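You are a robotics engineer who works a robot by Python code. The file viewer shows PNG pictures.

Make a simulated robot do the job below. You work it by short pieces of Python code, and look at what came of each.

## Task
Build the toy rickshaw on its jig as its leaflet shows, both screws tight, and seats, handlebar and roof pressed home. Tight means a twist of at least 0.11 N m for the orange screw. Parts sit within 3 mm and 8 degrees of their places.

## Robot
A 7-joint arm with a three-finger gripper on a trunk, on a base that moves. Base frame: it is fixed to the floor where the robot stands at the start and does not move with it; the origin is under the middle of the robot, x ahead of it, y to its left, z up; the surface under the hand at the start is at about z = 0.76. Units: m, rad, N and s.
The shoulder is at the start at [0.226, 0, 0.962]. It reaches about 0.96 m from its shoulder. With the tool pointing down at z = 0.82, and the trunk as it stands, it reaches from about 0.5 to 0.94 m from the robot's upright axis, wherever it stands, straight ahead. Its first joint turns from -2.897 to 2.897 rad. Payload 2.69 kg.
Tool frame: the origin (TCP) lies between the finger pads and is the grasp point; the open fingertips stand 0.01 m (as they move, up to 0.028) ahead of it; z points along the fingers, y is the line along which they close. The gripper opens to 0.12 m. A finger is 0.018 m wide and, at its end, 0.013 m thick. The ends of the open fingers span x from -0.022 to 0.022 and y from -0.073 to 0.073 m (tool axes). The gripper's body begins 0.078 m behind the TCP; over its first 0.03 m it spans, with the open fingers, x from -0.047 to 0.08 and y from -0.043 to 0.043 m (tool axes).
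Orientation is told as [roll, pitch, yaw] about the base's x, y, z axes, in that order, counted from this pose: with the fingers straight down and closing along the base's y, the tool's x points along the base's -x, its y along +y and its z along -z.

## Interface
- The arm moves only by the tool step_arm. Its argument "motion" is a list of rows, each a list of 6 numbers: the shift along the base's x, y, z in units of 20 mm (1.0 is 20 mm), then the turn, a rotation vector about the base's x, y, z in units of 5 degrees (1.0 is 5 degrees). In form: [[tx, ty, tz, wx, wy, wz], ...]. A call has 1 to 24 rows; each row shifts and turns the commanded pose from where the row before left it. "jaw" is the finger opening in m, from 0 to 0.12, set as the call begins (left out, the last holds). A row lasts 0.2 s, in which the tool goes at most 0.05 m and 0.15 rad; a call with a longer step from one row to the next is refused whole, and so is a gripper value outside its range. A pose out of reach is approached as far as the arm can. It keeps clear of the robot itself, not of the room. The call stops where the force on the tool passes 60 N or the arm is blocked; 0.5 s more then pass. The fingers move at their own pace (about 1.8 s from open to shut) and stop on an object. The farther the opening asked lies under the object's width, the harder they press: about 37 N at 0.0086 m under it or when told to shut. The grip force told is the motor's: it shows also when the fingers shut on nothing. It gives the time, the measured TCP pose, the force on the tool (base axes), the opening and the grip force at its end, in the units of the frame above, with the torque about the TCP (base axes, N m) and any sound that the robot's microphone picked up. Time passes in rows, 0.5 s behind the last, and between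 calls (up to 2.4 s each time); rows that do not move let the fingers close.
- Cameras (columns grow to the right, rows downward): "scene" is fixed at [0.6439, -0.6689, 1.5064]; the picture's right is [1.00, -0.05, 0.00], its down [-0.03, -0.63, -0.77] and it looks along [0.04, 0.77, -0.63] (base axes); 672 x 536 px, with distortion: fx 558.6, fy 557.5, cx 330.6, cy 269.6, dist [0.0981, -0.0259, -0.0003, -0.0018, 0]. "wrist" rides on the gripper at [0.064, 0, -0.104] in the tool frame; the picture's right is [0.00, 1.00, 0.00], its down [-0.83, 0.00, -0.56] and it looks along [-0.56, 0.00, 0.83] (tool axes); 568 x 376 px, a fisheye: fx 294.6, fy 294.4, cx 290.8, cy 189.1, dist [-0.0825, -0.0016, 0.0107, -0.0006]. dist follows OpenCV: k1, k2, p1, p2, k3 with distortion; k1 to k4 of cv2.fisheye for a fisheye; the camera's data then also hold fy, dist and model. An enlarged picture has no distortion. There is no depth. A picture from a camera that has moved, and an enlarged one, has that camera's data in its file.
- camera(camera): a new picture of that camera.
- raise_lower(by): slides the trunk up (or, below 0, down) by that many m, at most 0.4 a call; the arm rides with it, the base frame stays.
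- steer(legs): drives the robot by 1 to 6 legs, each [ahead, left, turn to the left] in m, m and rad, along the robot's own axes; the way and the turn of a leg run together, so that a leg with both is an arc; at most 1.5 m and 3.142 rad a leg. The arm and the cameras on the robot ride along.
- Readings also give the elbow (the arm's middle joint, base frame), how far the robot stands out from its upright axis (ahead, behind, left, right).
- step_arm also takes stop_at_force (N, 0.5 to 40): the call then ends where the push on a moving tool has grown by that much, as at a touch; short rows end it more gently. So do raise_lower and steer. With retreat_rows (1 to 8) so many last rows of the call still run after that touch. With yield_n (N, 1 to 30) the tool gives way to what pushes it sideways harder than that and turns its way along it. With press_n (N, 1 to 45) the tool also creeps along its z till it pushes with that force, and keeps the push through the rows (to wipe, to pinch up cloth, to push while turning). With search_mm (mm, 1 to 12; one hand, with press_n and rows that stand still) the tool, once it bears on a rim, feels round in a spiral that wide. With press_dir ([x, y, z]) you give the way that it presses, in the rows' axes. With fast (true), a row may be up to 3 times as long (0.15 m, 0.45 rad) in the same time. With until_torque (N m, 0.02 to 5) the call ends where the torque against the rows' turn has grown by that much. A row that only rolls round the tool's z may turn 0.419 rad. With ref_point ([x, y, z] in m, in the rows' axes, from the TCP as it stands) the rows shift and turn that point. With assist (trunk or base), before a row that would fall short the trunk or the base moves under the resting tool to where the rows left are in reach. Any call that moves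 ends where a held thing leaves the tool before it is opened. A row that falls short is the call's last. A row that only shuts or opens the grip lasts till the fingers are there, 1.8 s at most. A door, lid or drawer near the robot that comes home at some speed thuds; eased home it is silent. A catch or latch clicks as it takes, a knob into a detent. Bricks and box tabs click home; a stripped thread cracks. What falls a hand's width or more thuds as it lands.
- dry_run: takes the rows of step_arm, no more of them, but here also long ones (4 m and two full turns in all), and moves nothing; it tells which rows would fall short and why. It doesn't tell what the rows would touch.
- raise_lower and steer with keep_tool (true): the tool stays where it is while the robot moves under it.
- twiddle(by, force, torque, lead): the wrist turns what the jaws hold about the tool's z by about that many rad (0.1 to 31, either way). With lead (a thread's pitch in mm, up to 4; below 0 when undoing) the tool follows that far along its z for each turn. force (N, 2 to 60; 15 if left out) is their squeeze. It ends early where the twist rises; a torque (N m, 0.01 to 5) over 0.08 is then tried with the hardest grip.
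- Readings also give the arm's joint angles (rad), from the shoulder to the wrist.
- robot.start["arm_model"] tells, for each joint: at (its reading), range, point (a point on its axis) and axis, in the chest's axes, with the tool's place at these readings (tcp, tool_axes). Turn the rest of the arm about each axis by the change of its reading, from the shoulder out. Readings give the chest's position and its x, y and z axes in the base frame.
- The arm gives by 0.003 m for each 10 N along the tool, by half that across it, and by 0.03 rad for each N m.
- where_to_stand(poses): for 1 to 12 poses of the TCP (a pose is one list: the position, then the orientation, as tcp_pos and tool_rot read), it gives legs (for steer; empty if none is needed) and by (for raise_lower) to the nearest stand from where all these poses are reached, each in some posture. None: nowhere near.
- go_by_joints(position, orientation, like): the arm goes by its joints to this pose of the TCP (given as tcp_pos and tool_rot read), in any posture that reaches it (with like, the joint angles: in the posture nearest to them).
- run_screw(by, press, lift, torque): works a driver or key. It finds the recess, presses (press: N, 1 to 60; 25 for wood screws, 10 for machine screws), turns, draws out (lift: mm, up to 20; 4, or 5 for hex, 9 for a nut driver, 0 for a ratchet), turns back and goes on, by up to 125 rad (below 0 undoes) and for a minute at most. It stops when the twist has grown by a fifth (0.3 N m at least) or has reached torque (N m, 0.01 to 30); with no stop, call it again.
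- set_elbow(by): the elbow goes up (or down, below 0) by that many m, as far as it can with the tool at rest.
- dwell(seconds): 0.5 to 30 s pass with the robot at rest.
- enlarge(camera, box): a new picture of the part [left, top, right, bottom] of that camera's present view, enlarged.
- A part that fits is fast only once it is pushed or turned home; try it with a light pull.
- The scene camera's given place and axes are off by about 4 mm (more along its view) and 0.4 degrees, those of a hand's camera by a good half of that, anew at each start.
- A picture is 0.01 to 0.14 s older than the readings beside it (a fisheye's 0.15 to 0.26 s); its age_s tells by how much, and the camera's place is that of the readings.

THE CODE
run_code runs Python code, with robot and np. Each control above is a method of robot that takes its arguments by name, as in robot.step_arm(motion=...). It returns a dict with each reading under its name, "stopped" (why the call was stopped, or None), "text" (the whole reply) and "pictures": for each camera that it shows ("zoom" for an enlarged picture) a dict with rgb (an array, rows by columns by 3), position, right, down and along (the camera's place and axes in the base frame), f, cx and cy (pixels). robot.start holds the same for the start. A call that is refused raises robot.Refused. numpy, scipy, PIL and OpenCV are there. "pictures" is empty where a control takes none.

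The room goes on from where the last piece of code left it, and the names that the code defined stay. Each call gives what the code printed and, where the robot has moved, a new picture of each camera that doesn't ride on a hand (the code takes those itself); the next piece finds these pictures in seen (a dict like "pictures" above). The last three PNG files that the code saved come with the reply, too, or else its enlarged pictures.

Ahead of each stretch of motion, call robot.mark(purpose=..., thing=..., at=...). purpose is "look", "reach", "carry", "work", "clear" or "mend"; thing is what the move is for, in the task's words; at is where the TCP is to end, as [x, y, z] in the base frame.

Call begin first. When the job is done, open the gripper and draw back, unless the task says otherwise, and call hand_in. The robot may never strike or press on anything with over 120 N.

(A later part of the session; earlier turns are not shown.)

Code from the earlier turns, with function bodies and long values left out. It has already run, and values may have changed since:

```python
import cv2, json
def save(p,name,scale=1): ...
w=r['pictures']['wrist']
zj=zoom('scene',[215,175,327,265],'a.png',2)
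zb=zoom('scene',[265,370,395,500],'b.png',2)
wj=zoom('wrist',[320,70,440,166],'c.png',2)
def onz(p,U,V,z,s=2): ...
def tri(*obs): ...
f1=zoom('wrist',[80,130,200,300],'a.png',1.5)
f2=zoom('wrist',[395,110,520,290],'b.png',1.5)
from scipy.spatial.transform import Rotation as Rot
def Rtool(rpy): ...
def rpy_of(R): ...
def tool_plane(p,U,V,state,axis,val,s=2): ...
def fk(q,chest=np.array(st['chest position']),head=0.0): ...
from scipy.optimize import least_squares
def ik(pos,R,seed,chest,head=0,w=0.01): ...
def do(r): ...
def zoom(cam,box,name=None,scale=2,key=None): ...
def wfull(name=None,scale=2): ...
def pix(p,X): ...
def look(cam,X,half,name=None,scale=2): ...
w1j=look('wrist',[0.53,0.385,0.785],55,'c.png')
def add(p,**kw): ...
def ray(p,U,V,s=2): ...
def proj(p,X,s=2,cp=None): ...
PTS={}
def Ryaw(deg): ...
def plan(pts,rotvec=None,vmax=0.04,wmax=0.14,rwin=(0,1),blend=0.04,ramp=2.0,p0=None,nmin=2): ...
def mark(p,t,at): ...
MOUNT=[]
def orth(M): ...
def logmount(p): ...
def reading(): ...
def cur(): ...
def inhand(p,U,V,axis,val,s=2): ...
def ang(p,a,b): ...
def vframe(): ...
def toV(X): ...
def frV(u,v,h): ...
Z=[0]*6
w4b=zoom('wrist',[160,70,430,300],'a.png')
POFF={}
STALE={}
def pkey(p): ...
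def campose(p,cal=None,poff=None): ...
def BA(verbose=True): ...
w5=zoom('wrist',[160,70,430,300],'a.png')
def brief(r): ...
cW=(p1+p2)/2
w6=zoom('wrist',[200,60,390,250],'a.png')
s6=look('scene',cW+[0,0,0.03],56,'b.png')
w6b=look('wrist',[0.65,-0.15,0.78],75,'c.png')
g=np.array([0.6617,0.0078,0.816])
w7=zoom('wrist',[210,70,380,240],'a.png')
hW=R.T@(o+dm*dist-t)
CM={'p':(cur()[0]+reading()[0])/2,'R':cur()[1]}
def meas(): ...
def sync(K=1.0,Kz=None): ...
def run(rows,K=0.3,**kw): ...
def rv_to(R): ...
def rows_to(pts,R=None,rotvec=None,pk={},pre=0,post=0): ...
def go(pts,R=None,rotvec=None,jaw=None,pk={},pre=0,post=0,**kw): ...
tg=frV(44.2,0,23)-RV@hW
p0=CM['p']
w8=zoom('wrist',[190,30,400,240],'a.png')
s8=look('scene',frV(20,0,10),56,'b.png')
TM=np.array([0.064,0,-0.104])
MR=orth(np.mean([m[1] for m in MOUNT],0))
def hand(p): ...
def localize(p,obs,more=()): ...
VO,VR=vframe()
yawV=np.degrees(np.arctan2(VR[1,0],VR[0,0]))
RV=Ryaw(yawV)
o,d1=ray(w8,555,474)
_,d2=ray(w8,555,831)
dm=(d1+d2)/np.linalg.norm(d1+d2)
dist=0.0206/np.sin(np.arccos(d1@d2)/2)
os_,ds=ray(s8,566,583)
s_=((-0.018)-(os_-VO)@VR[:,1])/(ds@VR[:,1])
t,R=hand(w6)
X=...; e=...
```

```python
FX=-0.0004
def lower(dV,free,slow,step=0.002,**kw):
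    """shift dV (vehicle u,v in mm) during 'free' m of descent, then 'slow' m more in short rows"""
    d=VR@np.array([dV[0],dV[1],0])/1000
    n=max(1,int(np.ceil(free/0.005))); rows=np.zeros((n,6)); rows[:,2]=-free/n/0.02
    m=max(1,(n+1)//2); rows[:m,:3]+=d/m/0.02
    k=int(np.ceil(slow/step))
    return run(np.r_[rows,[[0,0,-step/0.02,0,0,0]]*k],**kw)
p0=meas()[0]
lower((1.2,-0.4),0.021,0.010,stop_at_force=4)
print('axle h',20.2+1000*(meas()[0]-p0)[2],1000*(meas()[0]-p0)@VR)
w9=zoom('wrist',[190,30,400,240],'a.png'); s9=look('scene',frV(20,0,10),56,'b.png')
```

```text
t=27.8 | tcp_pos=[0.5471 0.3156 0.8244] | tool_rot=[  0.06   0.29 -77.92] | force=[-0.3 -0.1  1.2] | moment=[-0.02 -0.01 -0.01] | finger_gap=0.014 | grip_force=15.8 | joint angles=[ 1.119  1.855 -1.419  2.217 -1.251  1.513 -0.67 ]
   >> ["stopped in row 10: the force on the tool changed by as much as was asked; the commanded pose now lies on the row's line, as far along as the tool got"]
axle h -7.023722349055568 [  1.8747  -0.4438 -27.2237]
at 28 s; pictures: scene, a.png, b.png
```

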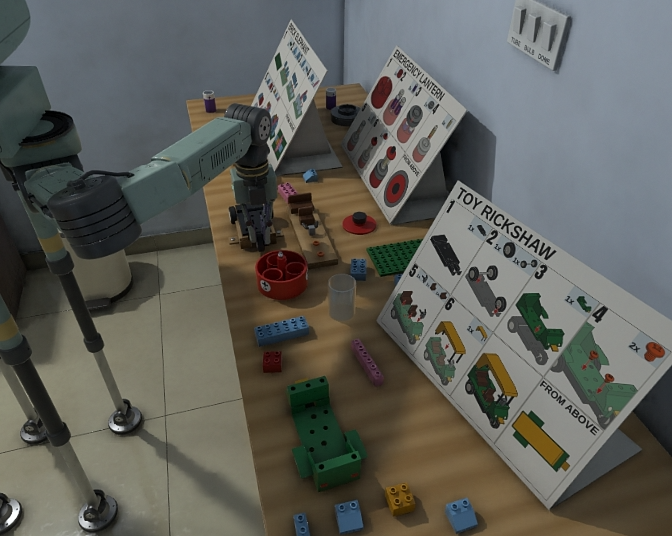

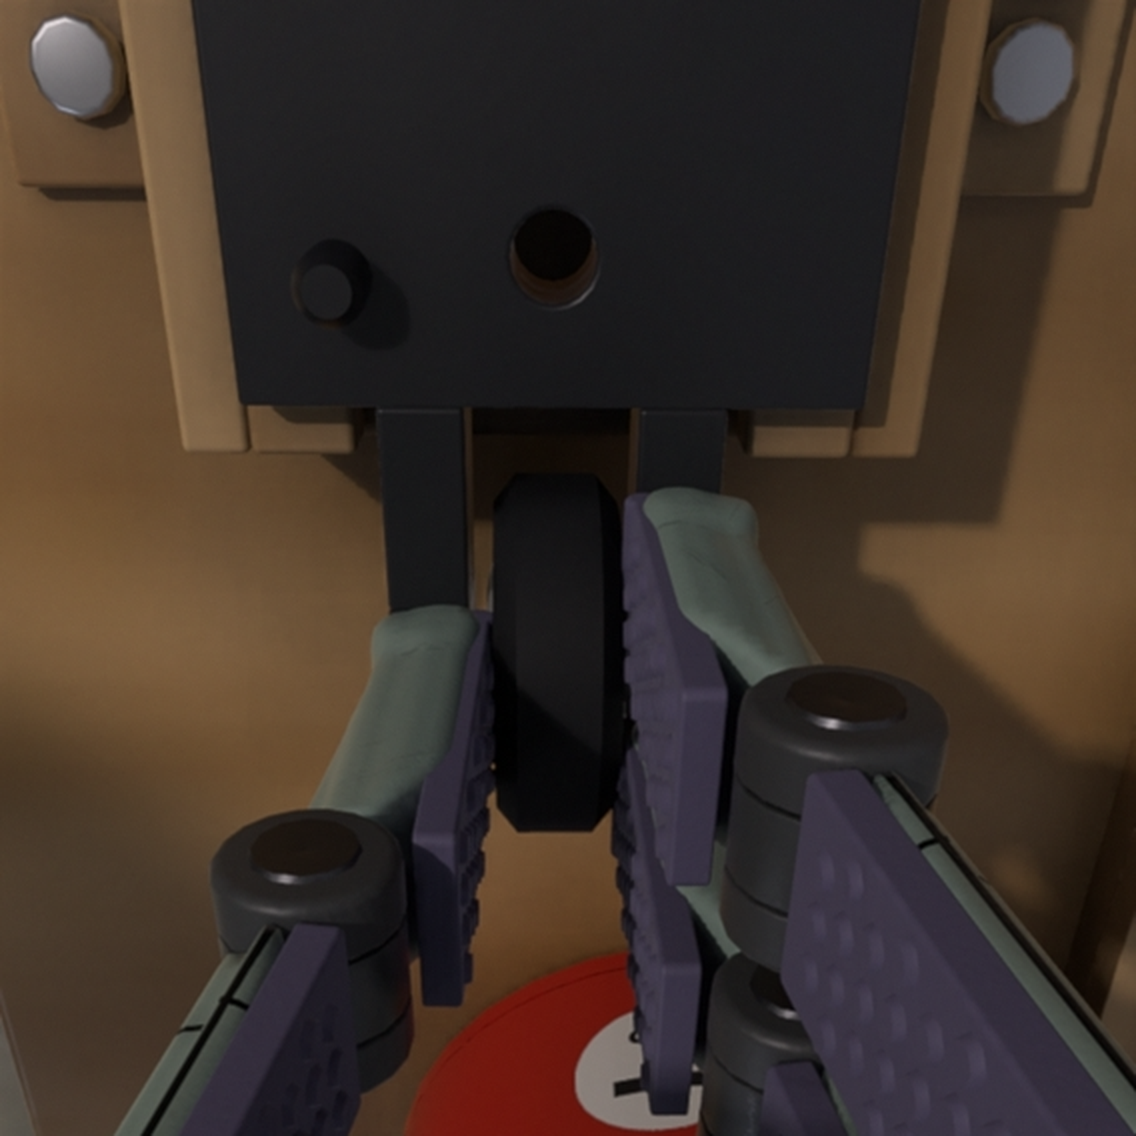

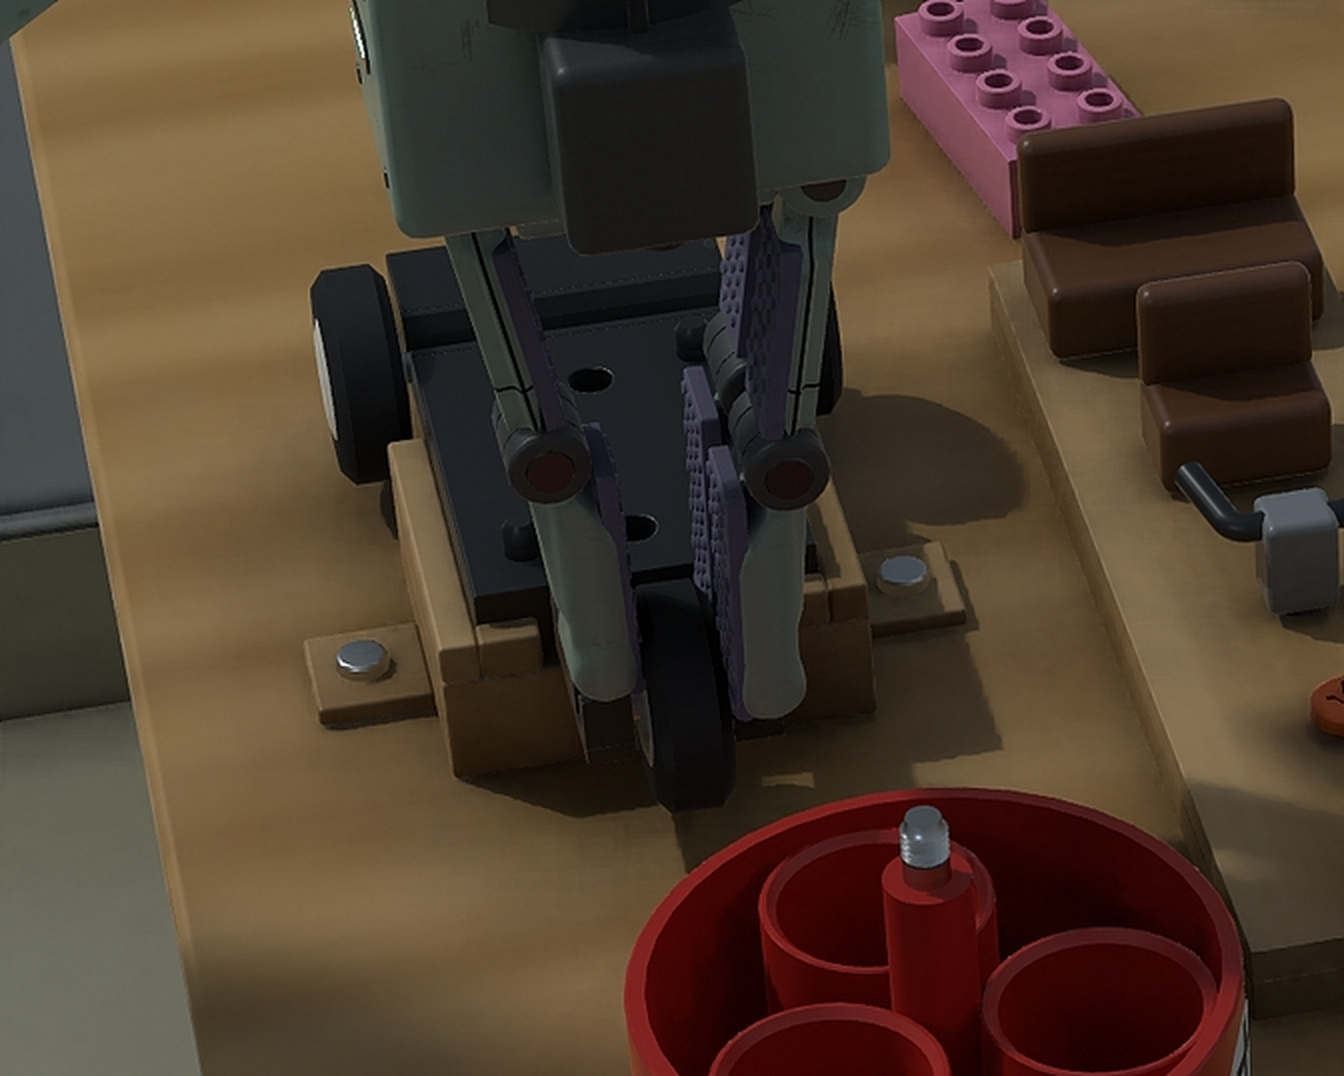

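```python
ub=(PTS['bFm']-PTS['bRm']); ub[2]=0; ub/=np.linalg.norm(ub); yawB=np.degrees(np.arctan2(ub[1],ub[0]))
cB=(PTS['bFm']+PTS['bFp'])/2; cB=cB+ub*(((PTS['bcr0']+PTS['bcr1'])/2-cB)@ub); print(cB,yawB)
o,d=ray(w6b,908,234); X=o+d*((PTS['bcr0']-o)@ub)/(d@ub); print('front face height',PTS['bcr0'][2]-X[2])
tg=np.array([cB[0],cB[1],0.865]); p0=CM['p'].copy()
mark('clear','front wheel',p0)
run([Z],jaw=0.036)
mark('reach','green body',tg)
go([[p0[0],p0[1],0.915],[tg[0],tg[1]+0.01,0.915],tg],Ryaw(yawB+90-360),post=2,pk=dict(rwin=(0.08,0.92),blend=0.05))
w10=zoom('wrist',[190,50,460,280],'a.png'); s10=look('scene',cB+[0,-0.04,0.0],75,'b.png')
print({k:np.round(proj(w10,X)).tolist() for k,X in PTS.items() if (proj(w10,X)>0).all() and (proj(w10,X)<1136).all()})
```

```text
[ 0.6407 -0.0966  0.8049] 106.03418523385331
front face height 0.00929578952446053
t=28.6 | tcp_pos=[0.5471 0.3156 0.8245] | tool_rot=[  0.06   0.29 -77.92] | force=[ 0.  -0.5 -0.6] | moment=[ 0.02 -0.02 -0.01] | finger_gap=0.0354 | grip_force=0.1 | joint angles=[ 1.119  1.855 -1.419  2.217 -1.251  1.513 -0.67 ]
   >> ['mean force: [0.22, 0.14, 0.47]']
t=32.2 | tcp_pos=[ 0.6413 -0.0977  0.8629] | tool_rot=[   0.11   -0.4  -163.87] | force=[0.  0.  0.5] | moment=[ 0.01 -0.02  0.01] | finger_gap=0.0354 | grip_force=0.1 | joint angles=[ 1.344  1.857 -1.592  1.237 -1.297  1.648 -0.38 ]
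   >> ['mean force: [0.0, 0.33, -0.47]']
   at [ 0.6403 -0.0972  0.8627] err cam [-1.3 -0.1 -2.6] read [ 0.6 -1.1 -2.1] rpy [   0.07   -0.36 -163.91]
{'bFm': [400.0, 588.0], 'bFp': [399.0, 321.0], 'bFc': [409.0, 463.0], 'bsR': [773.0, 388.0], 'bpR': [769.0, 482.0], 'bcr0': [351.0, 267.0], 'bcr1': [462.0, 269.0]}
at 32 s; pictures: scene, a.png, b.png
```

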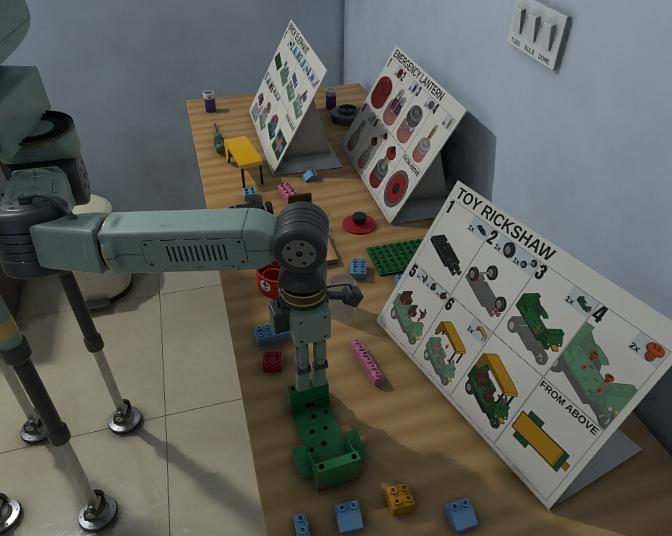

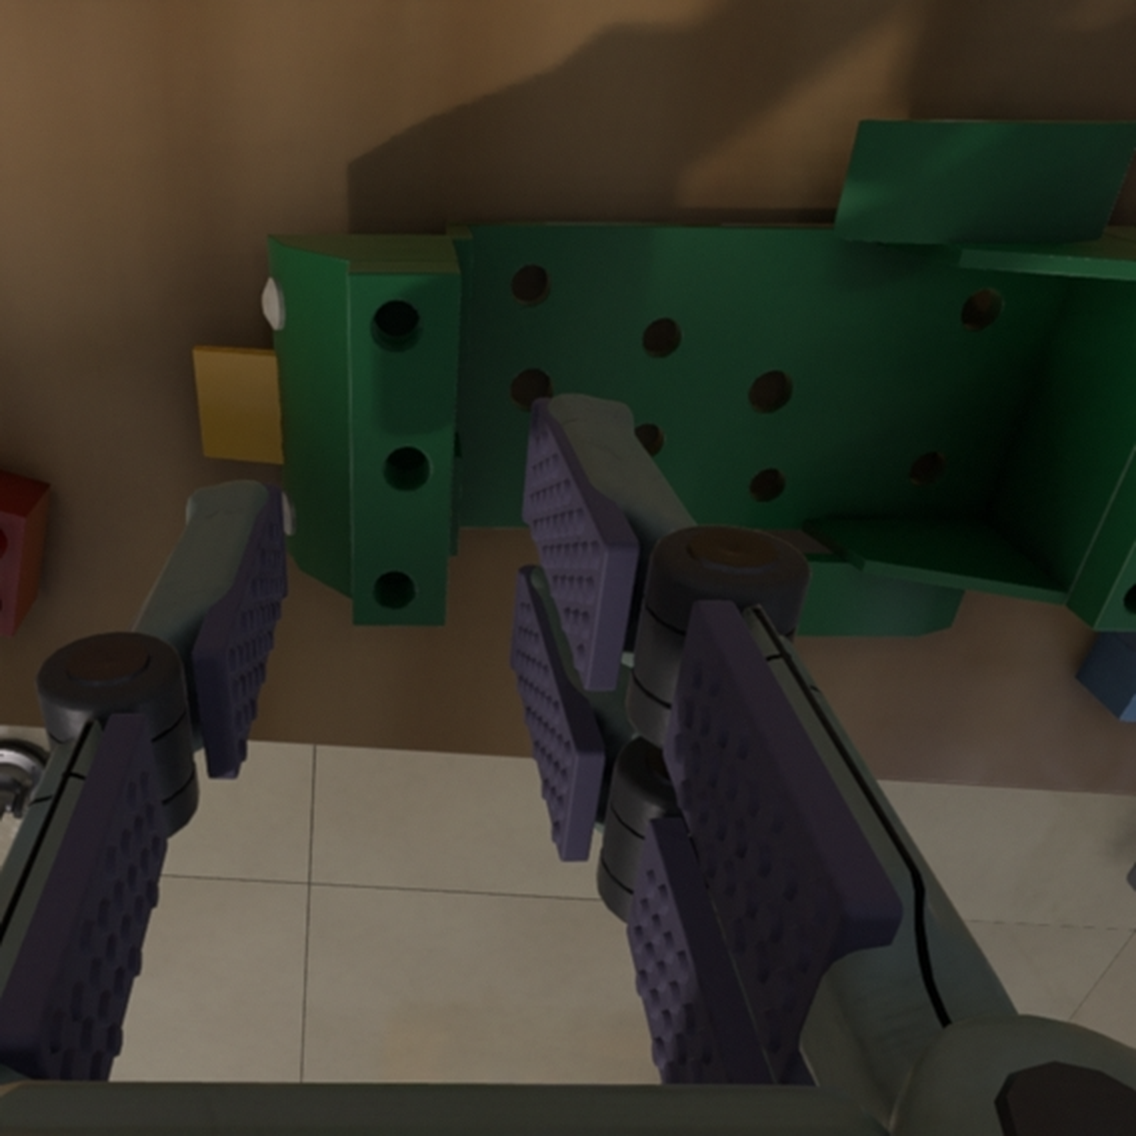

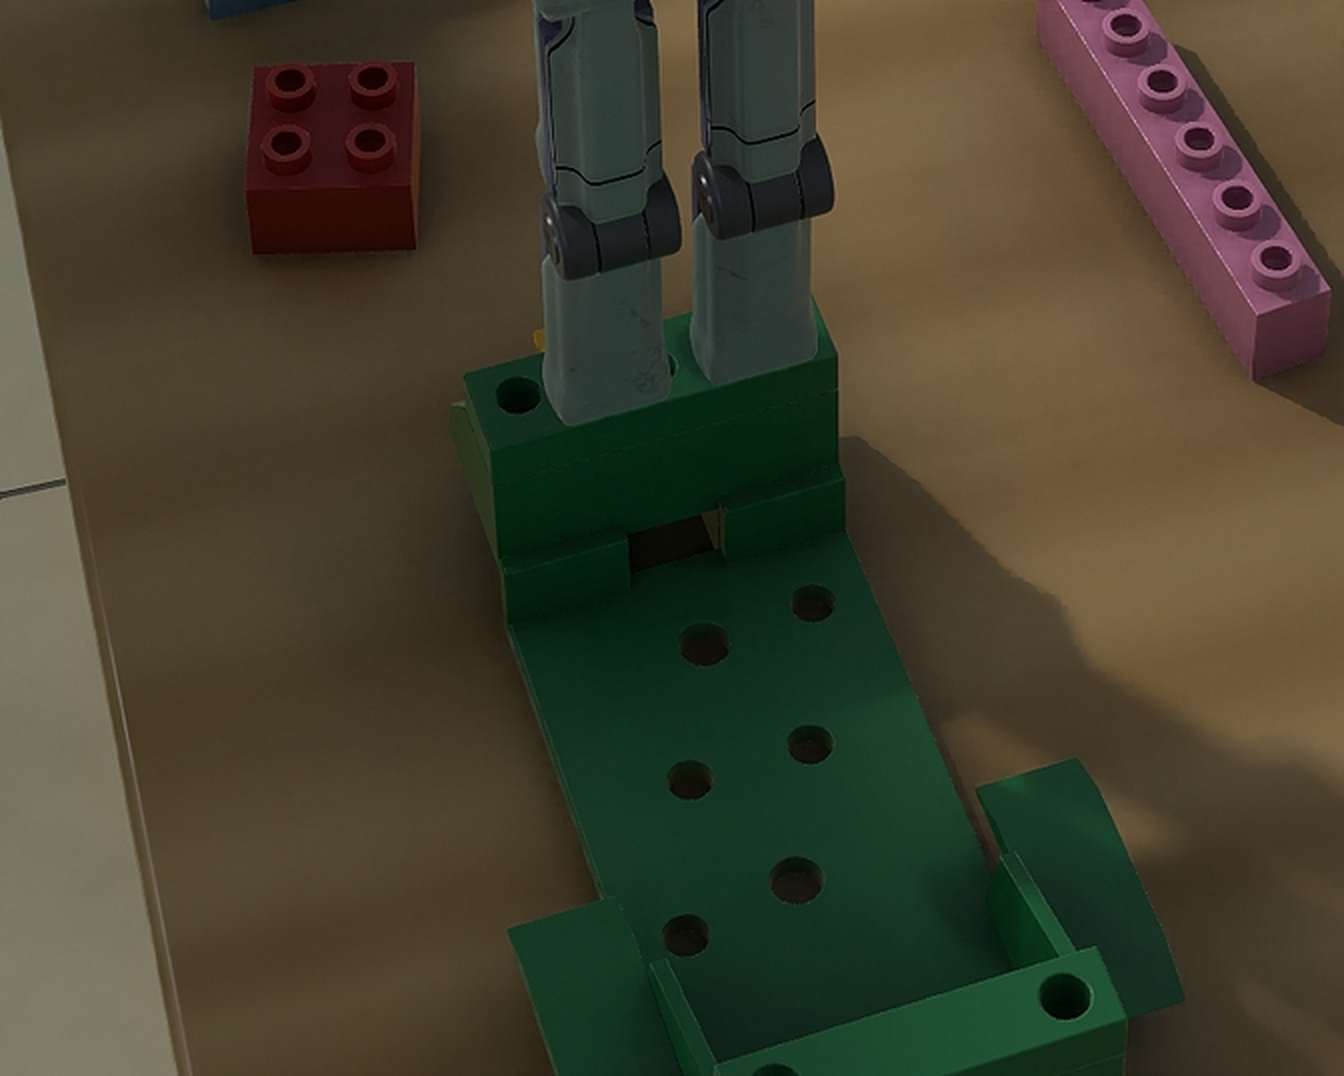

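```python
STALE[pkey(w10)]=0.0008
w10r=look('wrist',[0.675,-0.215,0.79],60,'a.png')
add(w10,bFm=(394,591),bFp=(395,326),bFc=(406,469),bsR=(771,392),bpR=(767,485),bcr0=(350,274),bcr1=(460,274),bpF=(531,286),bsF=(532,390),bd2=(661,338),bb2=(982,310),bb1=(928,468),bcl0=(354,625),bcl1=(444,626))
add(zb,bpF=(636,350),bsF=(535,388),bd2=(634,482),bcl0=(311,135),bcl1=(335,206),bRp=(873,719),bbr0=(902,674),bbr1=(932,741),bbl0=(546,785),bbl1=(568,856))
add(w6b,bb1=(660,611),bb2=(842,615))
BA(False)
print({k:np.round(proj(w10r,X)).tolist() for k,X in PTS.items() if (proj(w10r,X)>0).all() and (proj(w10r,X)<1136).all()})
```

```text
[0.3241 0.537  1.2203] [ 0.07  0.82 -0.02 -0.49 -0.04 -0.82]
[0.374  0.2367 1.2196] [ 0.2  -0.54  0.73  0.25 -0.27  0.16]
[0.5063 0.4979 0.9307] [-0.33 -1.06  0.61  0.18 -0.23  0.32]
[0.5075 0.4974 0.9036] [ 0.3   0.08  0.68 -0.02  0.02  0.28]
[0.5329 0.3801 0.9549] [ 0.03  0.17 -0.75 -0.12  0.2   0.14]
[0.6404 0.0671 0.9589] [-0.68  0.54 -1.08  0.23  0.12 -0.45]
[0.6762 0.6203 0.9695] [ 0.29 -1.18 -1.24  0.77  3.5   1.24]
[ 0.7014 -0.0788  0.9661] [ 0.27 -0.1  -0.22 -0.14 -0.    0.17]
scene [ 1.644  -0.5752  2.4037  0.3778  1.0689  2.3204] 
wrist [-1.9909  0.3744  0.1444 -1.6989 -1.5726 -1.899 ] sd [0.6226 1.3763 1.8825 1.0578 1.3267 1.436 ] rms 0.6286305947318165
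{'bRm': [550.0, 887.0], 'bsR': [8.0, 596.0], 'bpR': [3.0, 731.0], 'bb2': [310.0, 480.0], 'bb1': [233.0, 706.0]}
at 32 s; pictures: a.png
```

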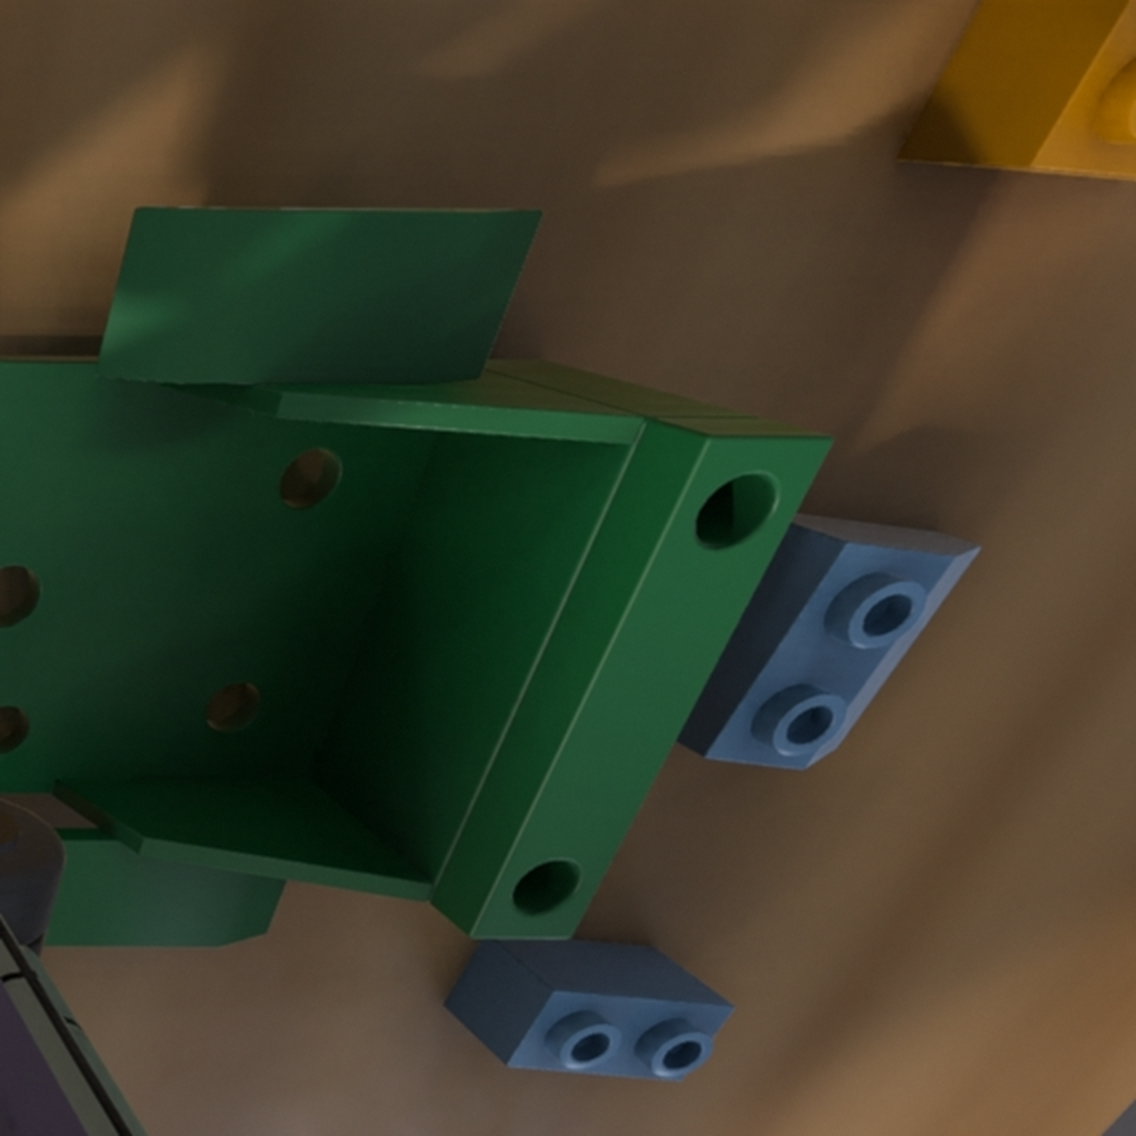

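```python
add(w10r,bRm=(546,887),bRp=(738,510),bb2=(311,479),bb1=(233,707),bbr0=(709,436),bbr1=(833,436),bbl0=(473,938),bbl1=(570,938))
BA(False); VO,VR=vframe(); yawV=np.degrees(np.arctan2(VR[1,0],VR[0,0]))
ub=(PTS['bFm']+PTS['bFp']-PTS['bRm']-PTS['bRp']); ub[2]=0; ub/=np.linalg.norm(ub); yawB=np.degrees(np.arctan2(ub[1],ub[0]))
BR=np.array([ub,[-ub[1],ub[0],0],[0,0,1]]).T
Xb,e=tri((zb,921,901),(w10r,540,360)); print('body bottom corner',Xb,e)
BO=PTS['bsF'].copy(); BO[2]=Xb[2]
BM={k:1000*(PTS[k]-BO)@BR for k in ['bsF','bsR','bpF','bpR','bd2','bb1','bb2','bFm','bFc','bFp','bRm','bRp','bcl0','bcl1','bcr0','bcr1','bbl0','bbl1','bbr0','bbr1']}
for k,v in BM.items(): print(k,np.round(v,1))
for n,ob in [('sidewall front top',[(zb,826,586),(w10r,281,394)]),('fender front outer',[(zb,886,497),(w10r,135,208)]),('fender front inner',[(zb,791,525),(w10r,98,376)])]:
    X,e=tri(*ob); print(n,np.round(1000*(X-BO)@BR,1),e)
print('floor/rear wall',np.round(1000*(onz(w10r,400,535,PTS['bb1'][2])-BO)@BR,1))
cB=np.mean([PTS[k] for k in ['bcl0','bcl1','bcr0','bcr1']],0)
t,R=hand(w10); RB=Ryaw(yawB-270); print(cB,t,CM['p'],np.degrees(rpy_of(R)),yawB-270)
CM['p']=t.copy(); CM['R']=R.copy()
g=cB+[0,0,0.0297-0.0085]-RB[:,0]*FX
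mark('reach','green body',g)
go(g,RB,pk=dict(vmax=0.02))
run([Z,Z],jaw=0.0085)
w11=zoom('wrist',[190,50,460,280],'a.png')
```

```text
[0.3241 0.537  1.2203] [ 0.07  0.84  0.01 -0.44 -0.05 -0.83]
[0.374  0.2367 1.2196] [ 0.22 -0.58  0.62  0.2  -0.25  0.22]
[0.5063 0.4979 0.9307] [-0.33 -1.05  0.58  0.22 -0.24  0.39]
[0.5075 0.4974 0.9036] [ 0.3   0.09  0.63 -0.01  0.01  0.29]
[0.5329 0.3801 0.9549] [ 0.03  0.17 -0.76 -0.12  0.2   0.14]
[0.6404 0.0671 0.9589] [-0.67  0.56 -1.    0.17  0.07 -0.49]
[0.6762 0.6203 0.9695] [ 0.41 -1.13 -1.24  0.95  3.3   1.26]
[ 0.7014 -0.0788  0.9661] [ 0.26 -0.11 -0.14 -0.15  0.07  0.06]
scene [ 1.4888 -0.7205  2.0626  0.2115  1.262   2.1591] 
wrist [-1.9856  0.235   0.1477 -1.9161 -1.387  -1.8737] sd [0.6169 1.3689 1.8779 1.0246 1.2657 1.4152] rms 0.6205540933857595
body bottom corner [ 0.7117 -0.2291  0.7544] [0.0, 0.0]
bsF [0.  0.  5.6]
bsR [-50.8   0.    5.4]
bpF [  2.  -20.8   5.6]
bpR [-54.7  21.1   5.4]
bd2 [-25.7 -10.9   5.4]
bb1 [-89.5  16.8   5.4]
bb2 [-90.2 -16.7   4.9]
bFm [28.9 24.  50.4]
bFc [27.1 -0.1 50.3]
bFp [ 29.1 -23.8  50.4]
bRm [-112.7   24.    50. ]
bRp [-112.8  -23.9   50.2]
bcl0 [36.6 31.4 50.3]
bcl1 [19.4 31.7 50.1]
bcr0 [ 36.4 -31.7  49.8]
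bcr1 [ 19.2 -31.7  50.3]
bbl0 [-106.2   31.7   50.1]
bbl1 [-119.5   32.    49.8]
bbr0 [-106.   -31.5   49.6]
bbr1 [-119.5  -31.6   49.7]
sidewall front top [-70.9 -31.5  25.7] [0.1, 0.1]
fender front outer [-51.3 -50.7  16.5] [0.2, 0.2]
fender front inner [-51.5 -32.1  17. ] [0.2, 0.2]
floor/rear wall [-105.4   -9.2    5.4]
[ 0.6408 -0.0964  0.8046] [ 0.6396 -0.0968  0.8623] [ 0.6406 -0.0968  0.8643] [   0.0263   -0.3188 -163.9471] -163.97069411607353
t=33.4 | tcp_pos=[ 0.6425 -0.0976  0.8267] | tool_rot=[   0.11   -0.29 -163.87] | force=[-0.7  0.4  0.8] | moment=[0.03 0.01 0.  ] | finger_gap=0.0354 | grip_force=0.1 | joint angles=[ 1.347  1.812 -1.623  1.265 -1.328  1.597 -0.367]
   at [ 0.6429 -0.0969  0.8271] err cam [2.1 0.  1.7] read [ 1.4 -1.3  0.9] rpy [   0.05   -0.24 -163.88]
t=34.6 | tcp_pos=[ 0.6424 -0.0979  0.8268] | tool_rot=[   0.11   -0.29 -163.87] | force=[0.7 0.2 0.8] | moment=[ 0.01 -0.07  0.02] | finger_gap=0.0183 | grip_force=30.9 | joint angles=[ 1.347  1.812 -1.621  1.265 -1.328  1.597 -0.367]
   >> ['mean force: [0.4, -0.5, 0.0]']
at 35 s; pictures: scene, a.png
```

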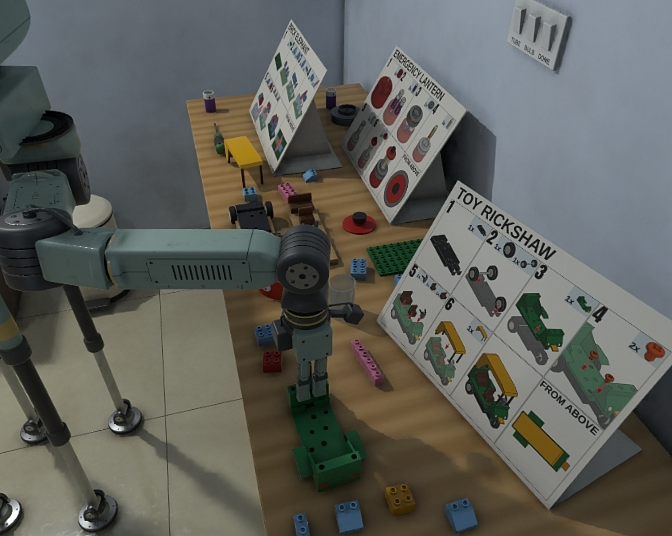

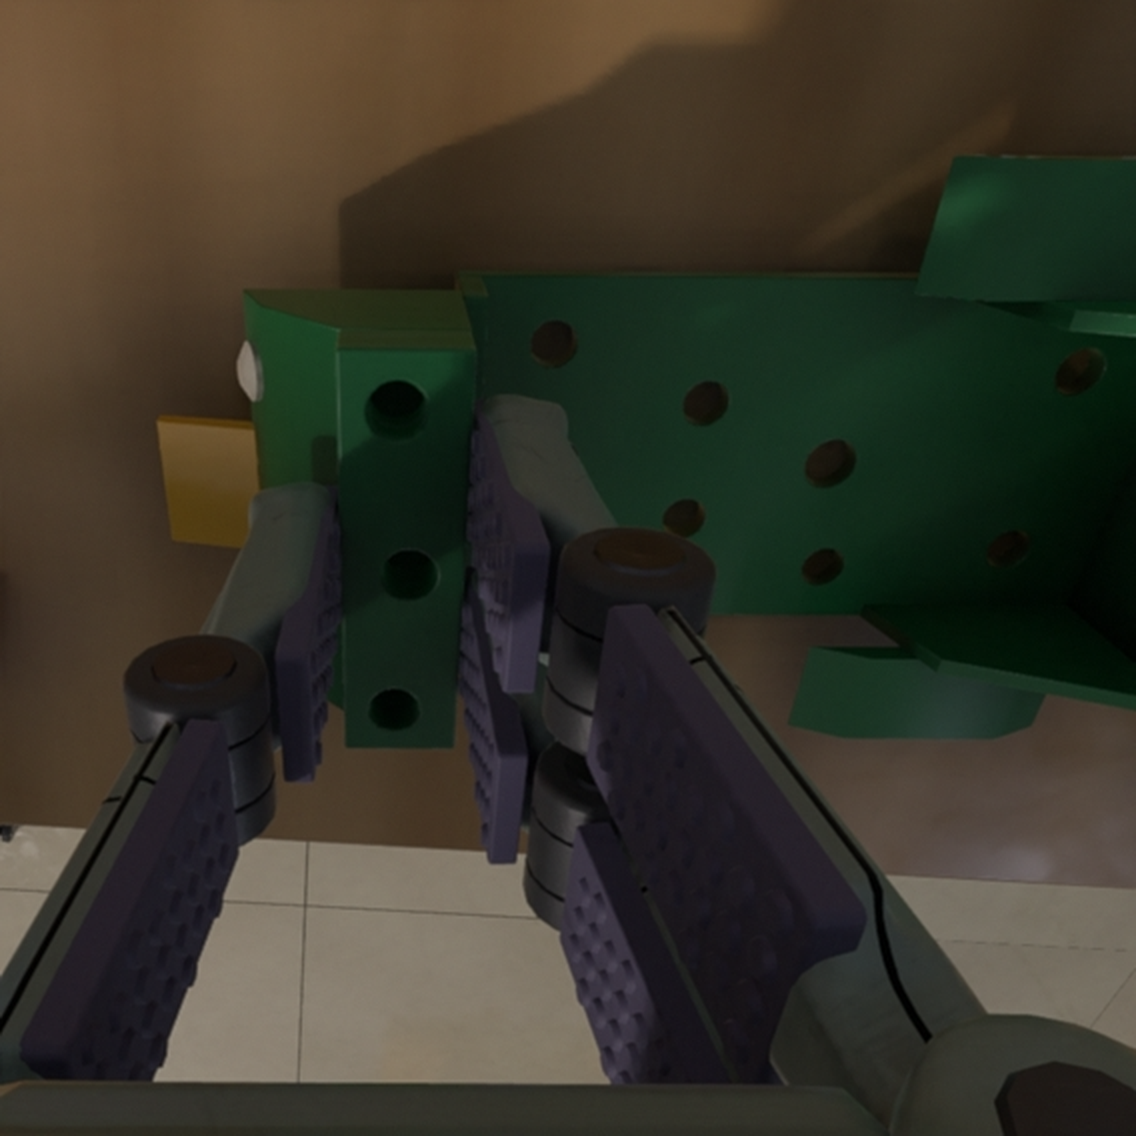

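```python
BM={k:np.array(v,float) for k,v in dict(bsF=(0,0,4.8),bsR=(-50.8,0,4.8),bpF=(2.1,-20.9,4.8),bpR=(-54.6,21.0,4.8),bd2=(-25.7,-10.9,4.8),bd1=(-25.7,10.9,4.8),bb1=(-89.6,16.7,4.8),bb2=(-89.6,-16.7,4.8),
 bFm=(29,23.9,49.6),bFc=(27.1,0,49.6),bFp=(29,-23.9,49.6),bRm=(-112.7,23.9,49.6),bRp=(-112.7,-23.9,49.6),bcl0=(36.5,31.6,49.6),bcl1=(19.3,31.6,49.6),bcr0=(36.5,-31.6,49.6),bcr1=(19.3,-31.6,49.6),
 bbl0=(-106.1,31.7,49.6),bbl1=(-119.5,31.7,49.6),bbr0=(-106.1,-31.7,49.6),bbr1=(-119.5,-31.7,49.6)).items()}
def fitpose(model,obs,t0,R0_):
    def f(x):
        R=Rot.from_rotvec(x[3:]).as_matrix()@R0_
        return np.concatenate([proj(p,t0+x[:3]+R@(model[k]/1000))-uv for p,d in obs for k,uv in d.items()])
    s=least_squares(f,np.zeros(6),x_scale=1e-3); print('fit res',np.round(s.fun,1))
    return t0+s.x[:3],Rot.from_rotvec(s.x[3:]).as_matrix()@R0_
tb,Rb=fitpose(BM,[(w11,dict(bFp=(396,409),bFc=(411,575),bFm=(394,710),bcr0=(338,348),bcr1=(474,349),bcl0=(346,747),bcl1=(453,747),bpF=(554,343),bd2=(705,403),bd1=(684,517),bsR=(830,463),bpR=(822,566),bb2=(1080,371),bb1=(1008,548)))],BO,BR)
t,R=hand(w11); hB=R.T@(tb-t); hBR=R.T@Rb; print(1000*hB,hBR)
RP=Ryaw(yawV+90)
tg=frV(0,0,22)-RP@hB; print(tg)
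mark('carry','green body',frV(0,0,0)-RP@hB)
p0=CM['p'].copy()
rows=rows_to([[p0[0],p0[1],0.94],[tg[0],tg[1]-0.01,0.945]],rotvec=[0,0,np.radians(150)],pk=dict(rwin=(0.07,1),wmax=0.148,blend=0.06,vmax=0.03)); print(len(rows))
print(robot.dry_run(motion=rows[:24].tolist())['text'])
```

```text
fit res [ 1.1  0.3 -2.6 -1.4 -0.3 -1.   0.1  0.3  0.9  0.3  1.   0.5  0.   1.  -0.9 -0.  -0.1 -0.5 -0.9  0.2  0.8 -0.3  0.   0.2 -0.5  0.8  1.1 -0.7]
[-0.2519 27.5481 71.2249] [[ 0.0022 -1.     -0.0047]
 [-1.     -0.0022  0.0038]
 [-0.0038  0.0047 -1.    ]]
[0.542  0.3324 0.8848]
21
every row is in reach
at 35 s; pictures: scene
```

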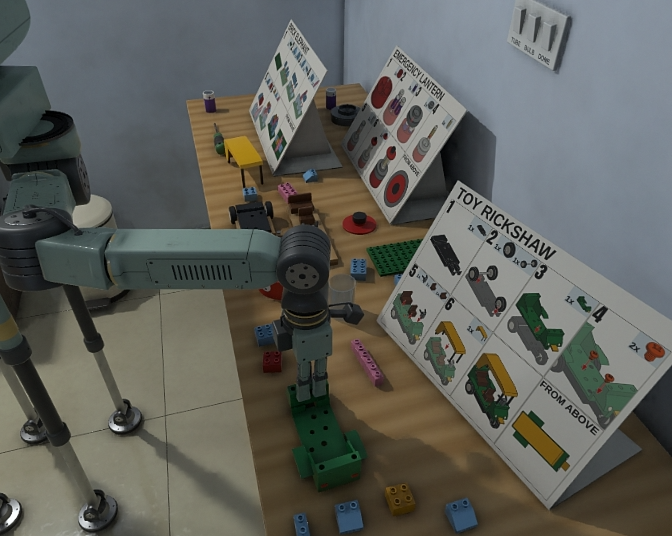

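```python
rows=rows_to([[p0[0],p0[1],0.94],[tg[0],tg[1]-0.004,0.945]],rotvec=[0,0,np.radians(172)],pk=dict(rwin=(0.07,1),wmax=0.148,blend=0.06,vmax=0.03)); print(len(rows))
r=run(rows)
if not r['stopped'] and r['finger_gap']>0.016 and r['finger_gap']<0.0195:
    go(tg,RP,post=2,pk=dict(vmax=0.02))
w12=zoom('wrist',[190,50,460,280],'a.png'); s12=look('scene',frV(-30,0,30),56,'b.png')
w12r=zoom('wrist',[380,90,530,250],'c.png')
```

```text
24
t=39.8 | tcp_pos=[0.5426 0.3294 0.9467] | tool_rot=[0.06 0.   8.25] | force=[ 0.2  1.6 -1. ] | moment=[-0.05  0.01  0.02] | finger_gap=0.0183 | grip_force=30.4 | joint angles=[ 1.056  1.899 -1.127  2.068 -1.065  1.773 -2.145]
t=41.6 | tcp_pos=[0.5436 0.3318 0.8851] | tool_rot=[ 0.06  0.06 11.86] | force=[-1.6  0.5 -1. ] | moment=[-0.09 -0.03 -0.01] | finger_gap=0.0183 | grip_force=31.2 | joint angles=[ 1.051  1.815 -1.234  2.157 -1.176  1.707 -2.173]
   >> ['mean force: [0.28, 0.29, -1.1]']
   at [0.5433 0.3318 0.8852] err cam [ 0.9 -0.7  0.6] read [ 1.6 -0.6  0.3] rpy [-0.01  0.08 11.82]
at 42 s; pictures: scene, a.png, b.png, c.png
```

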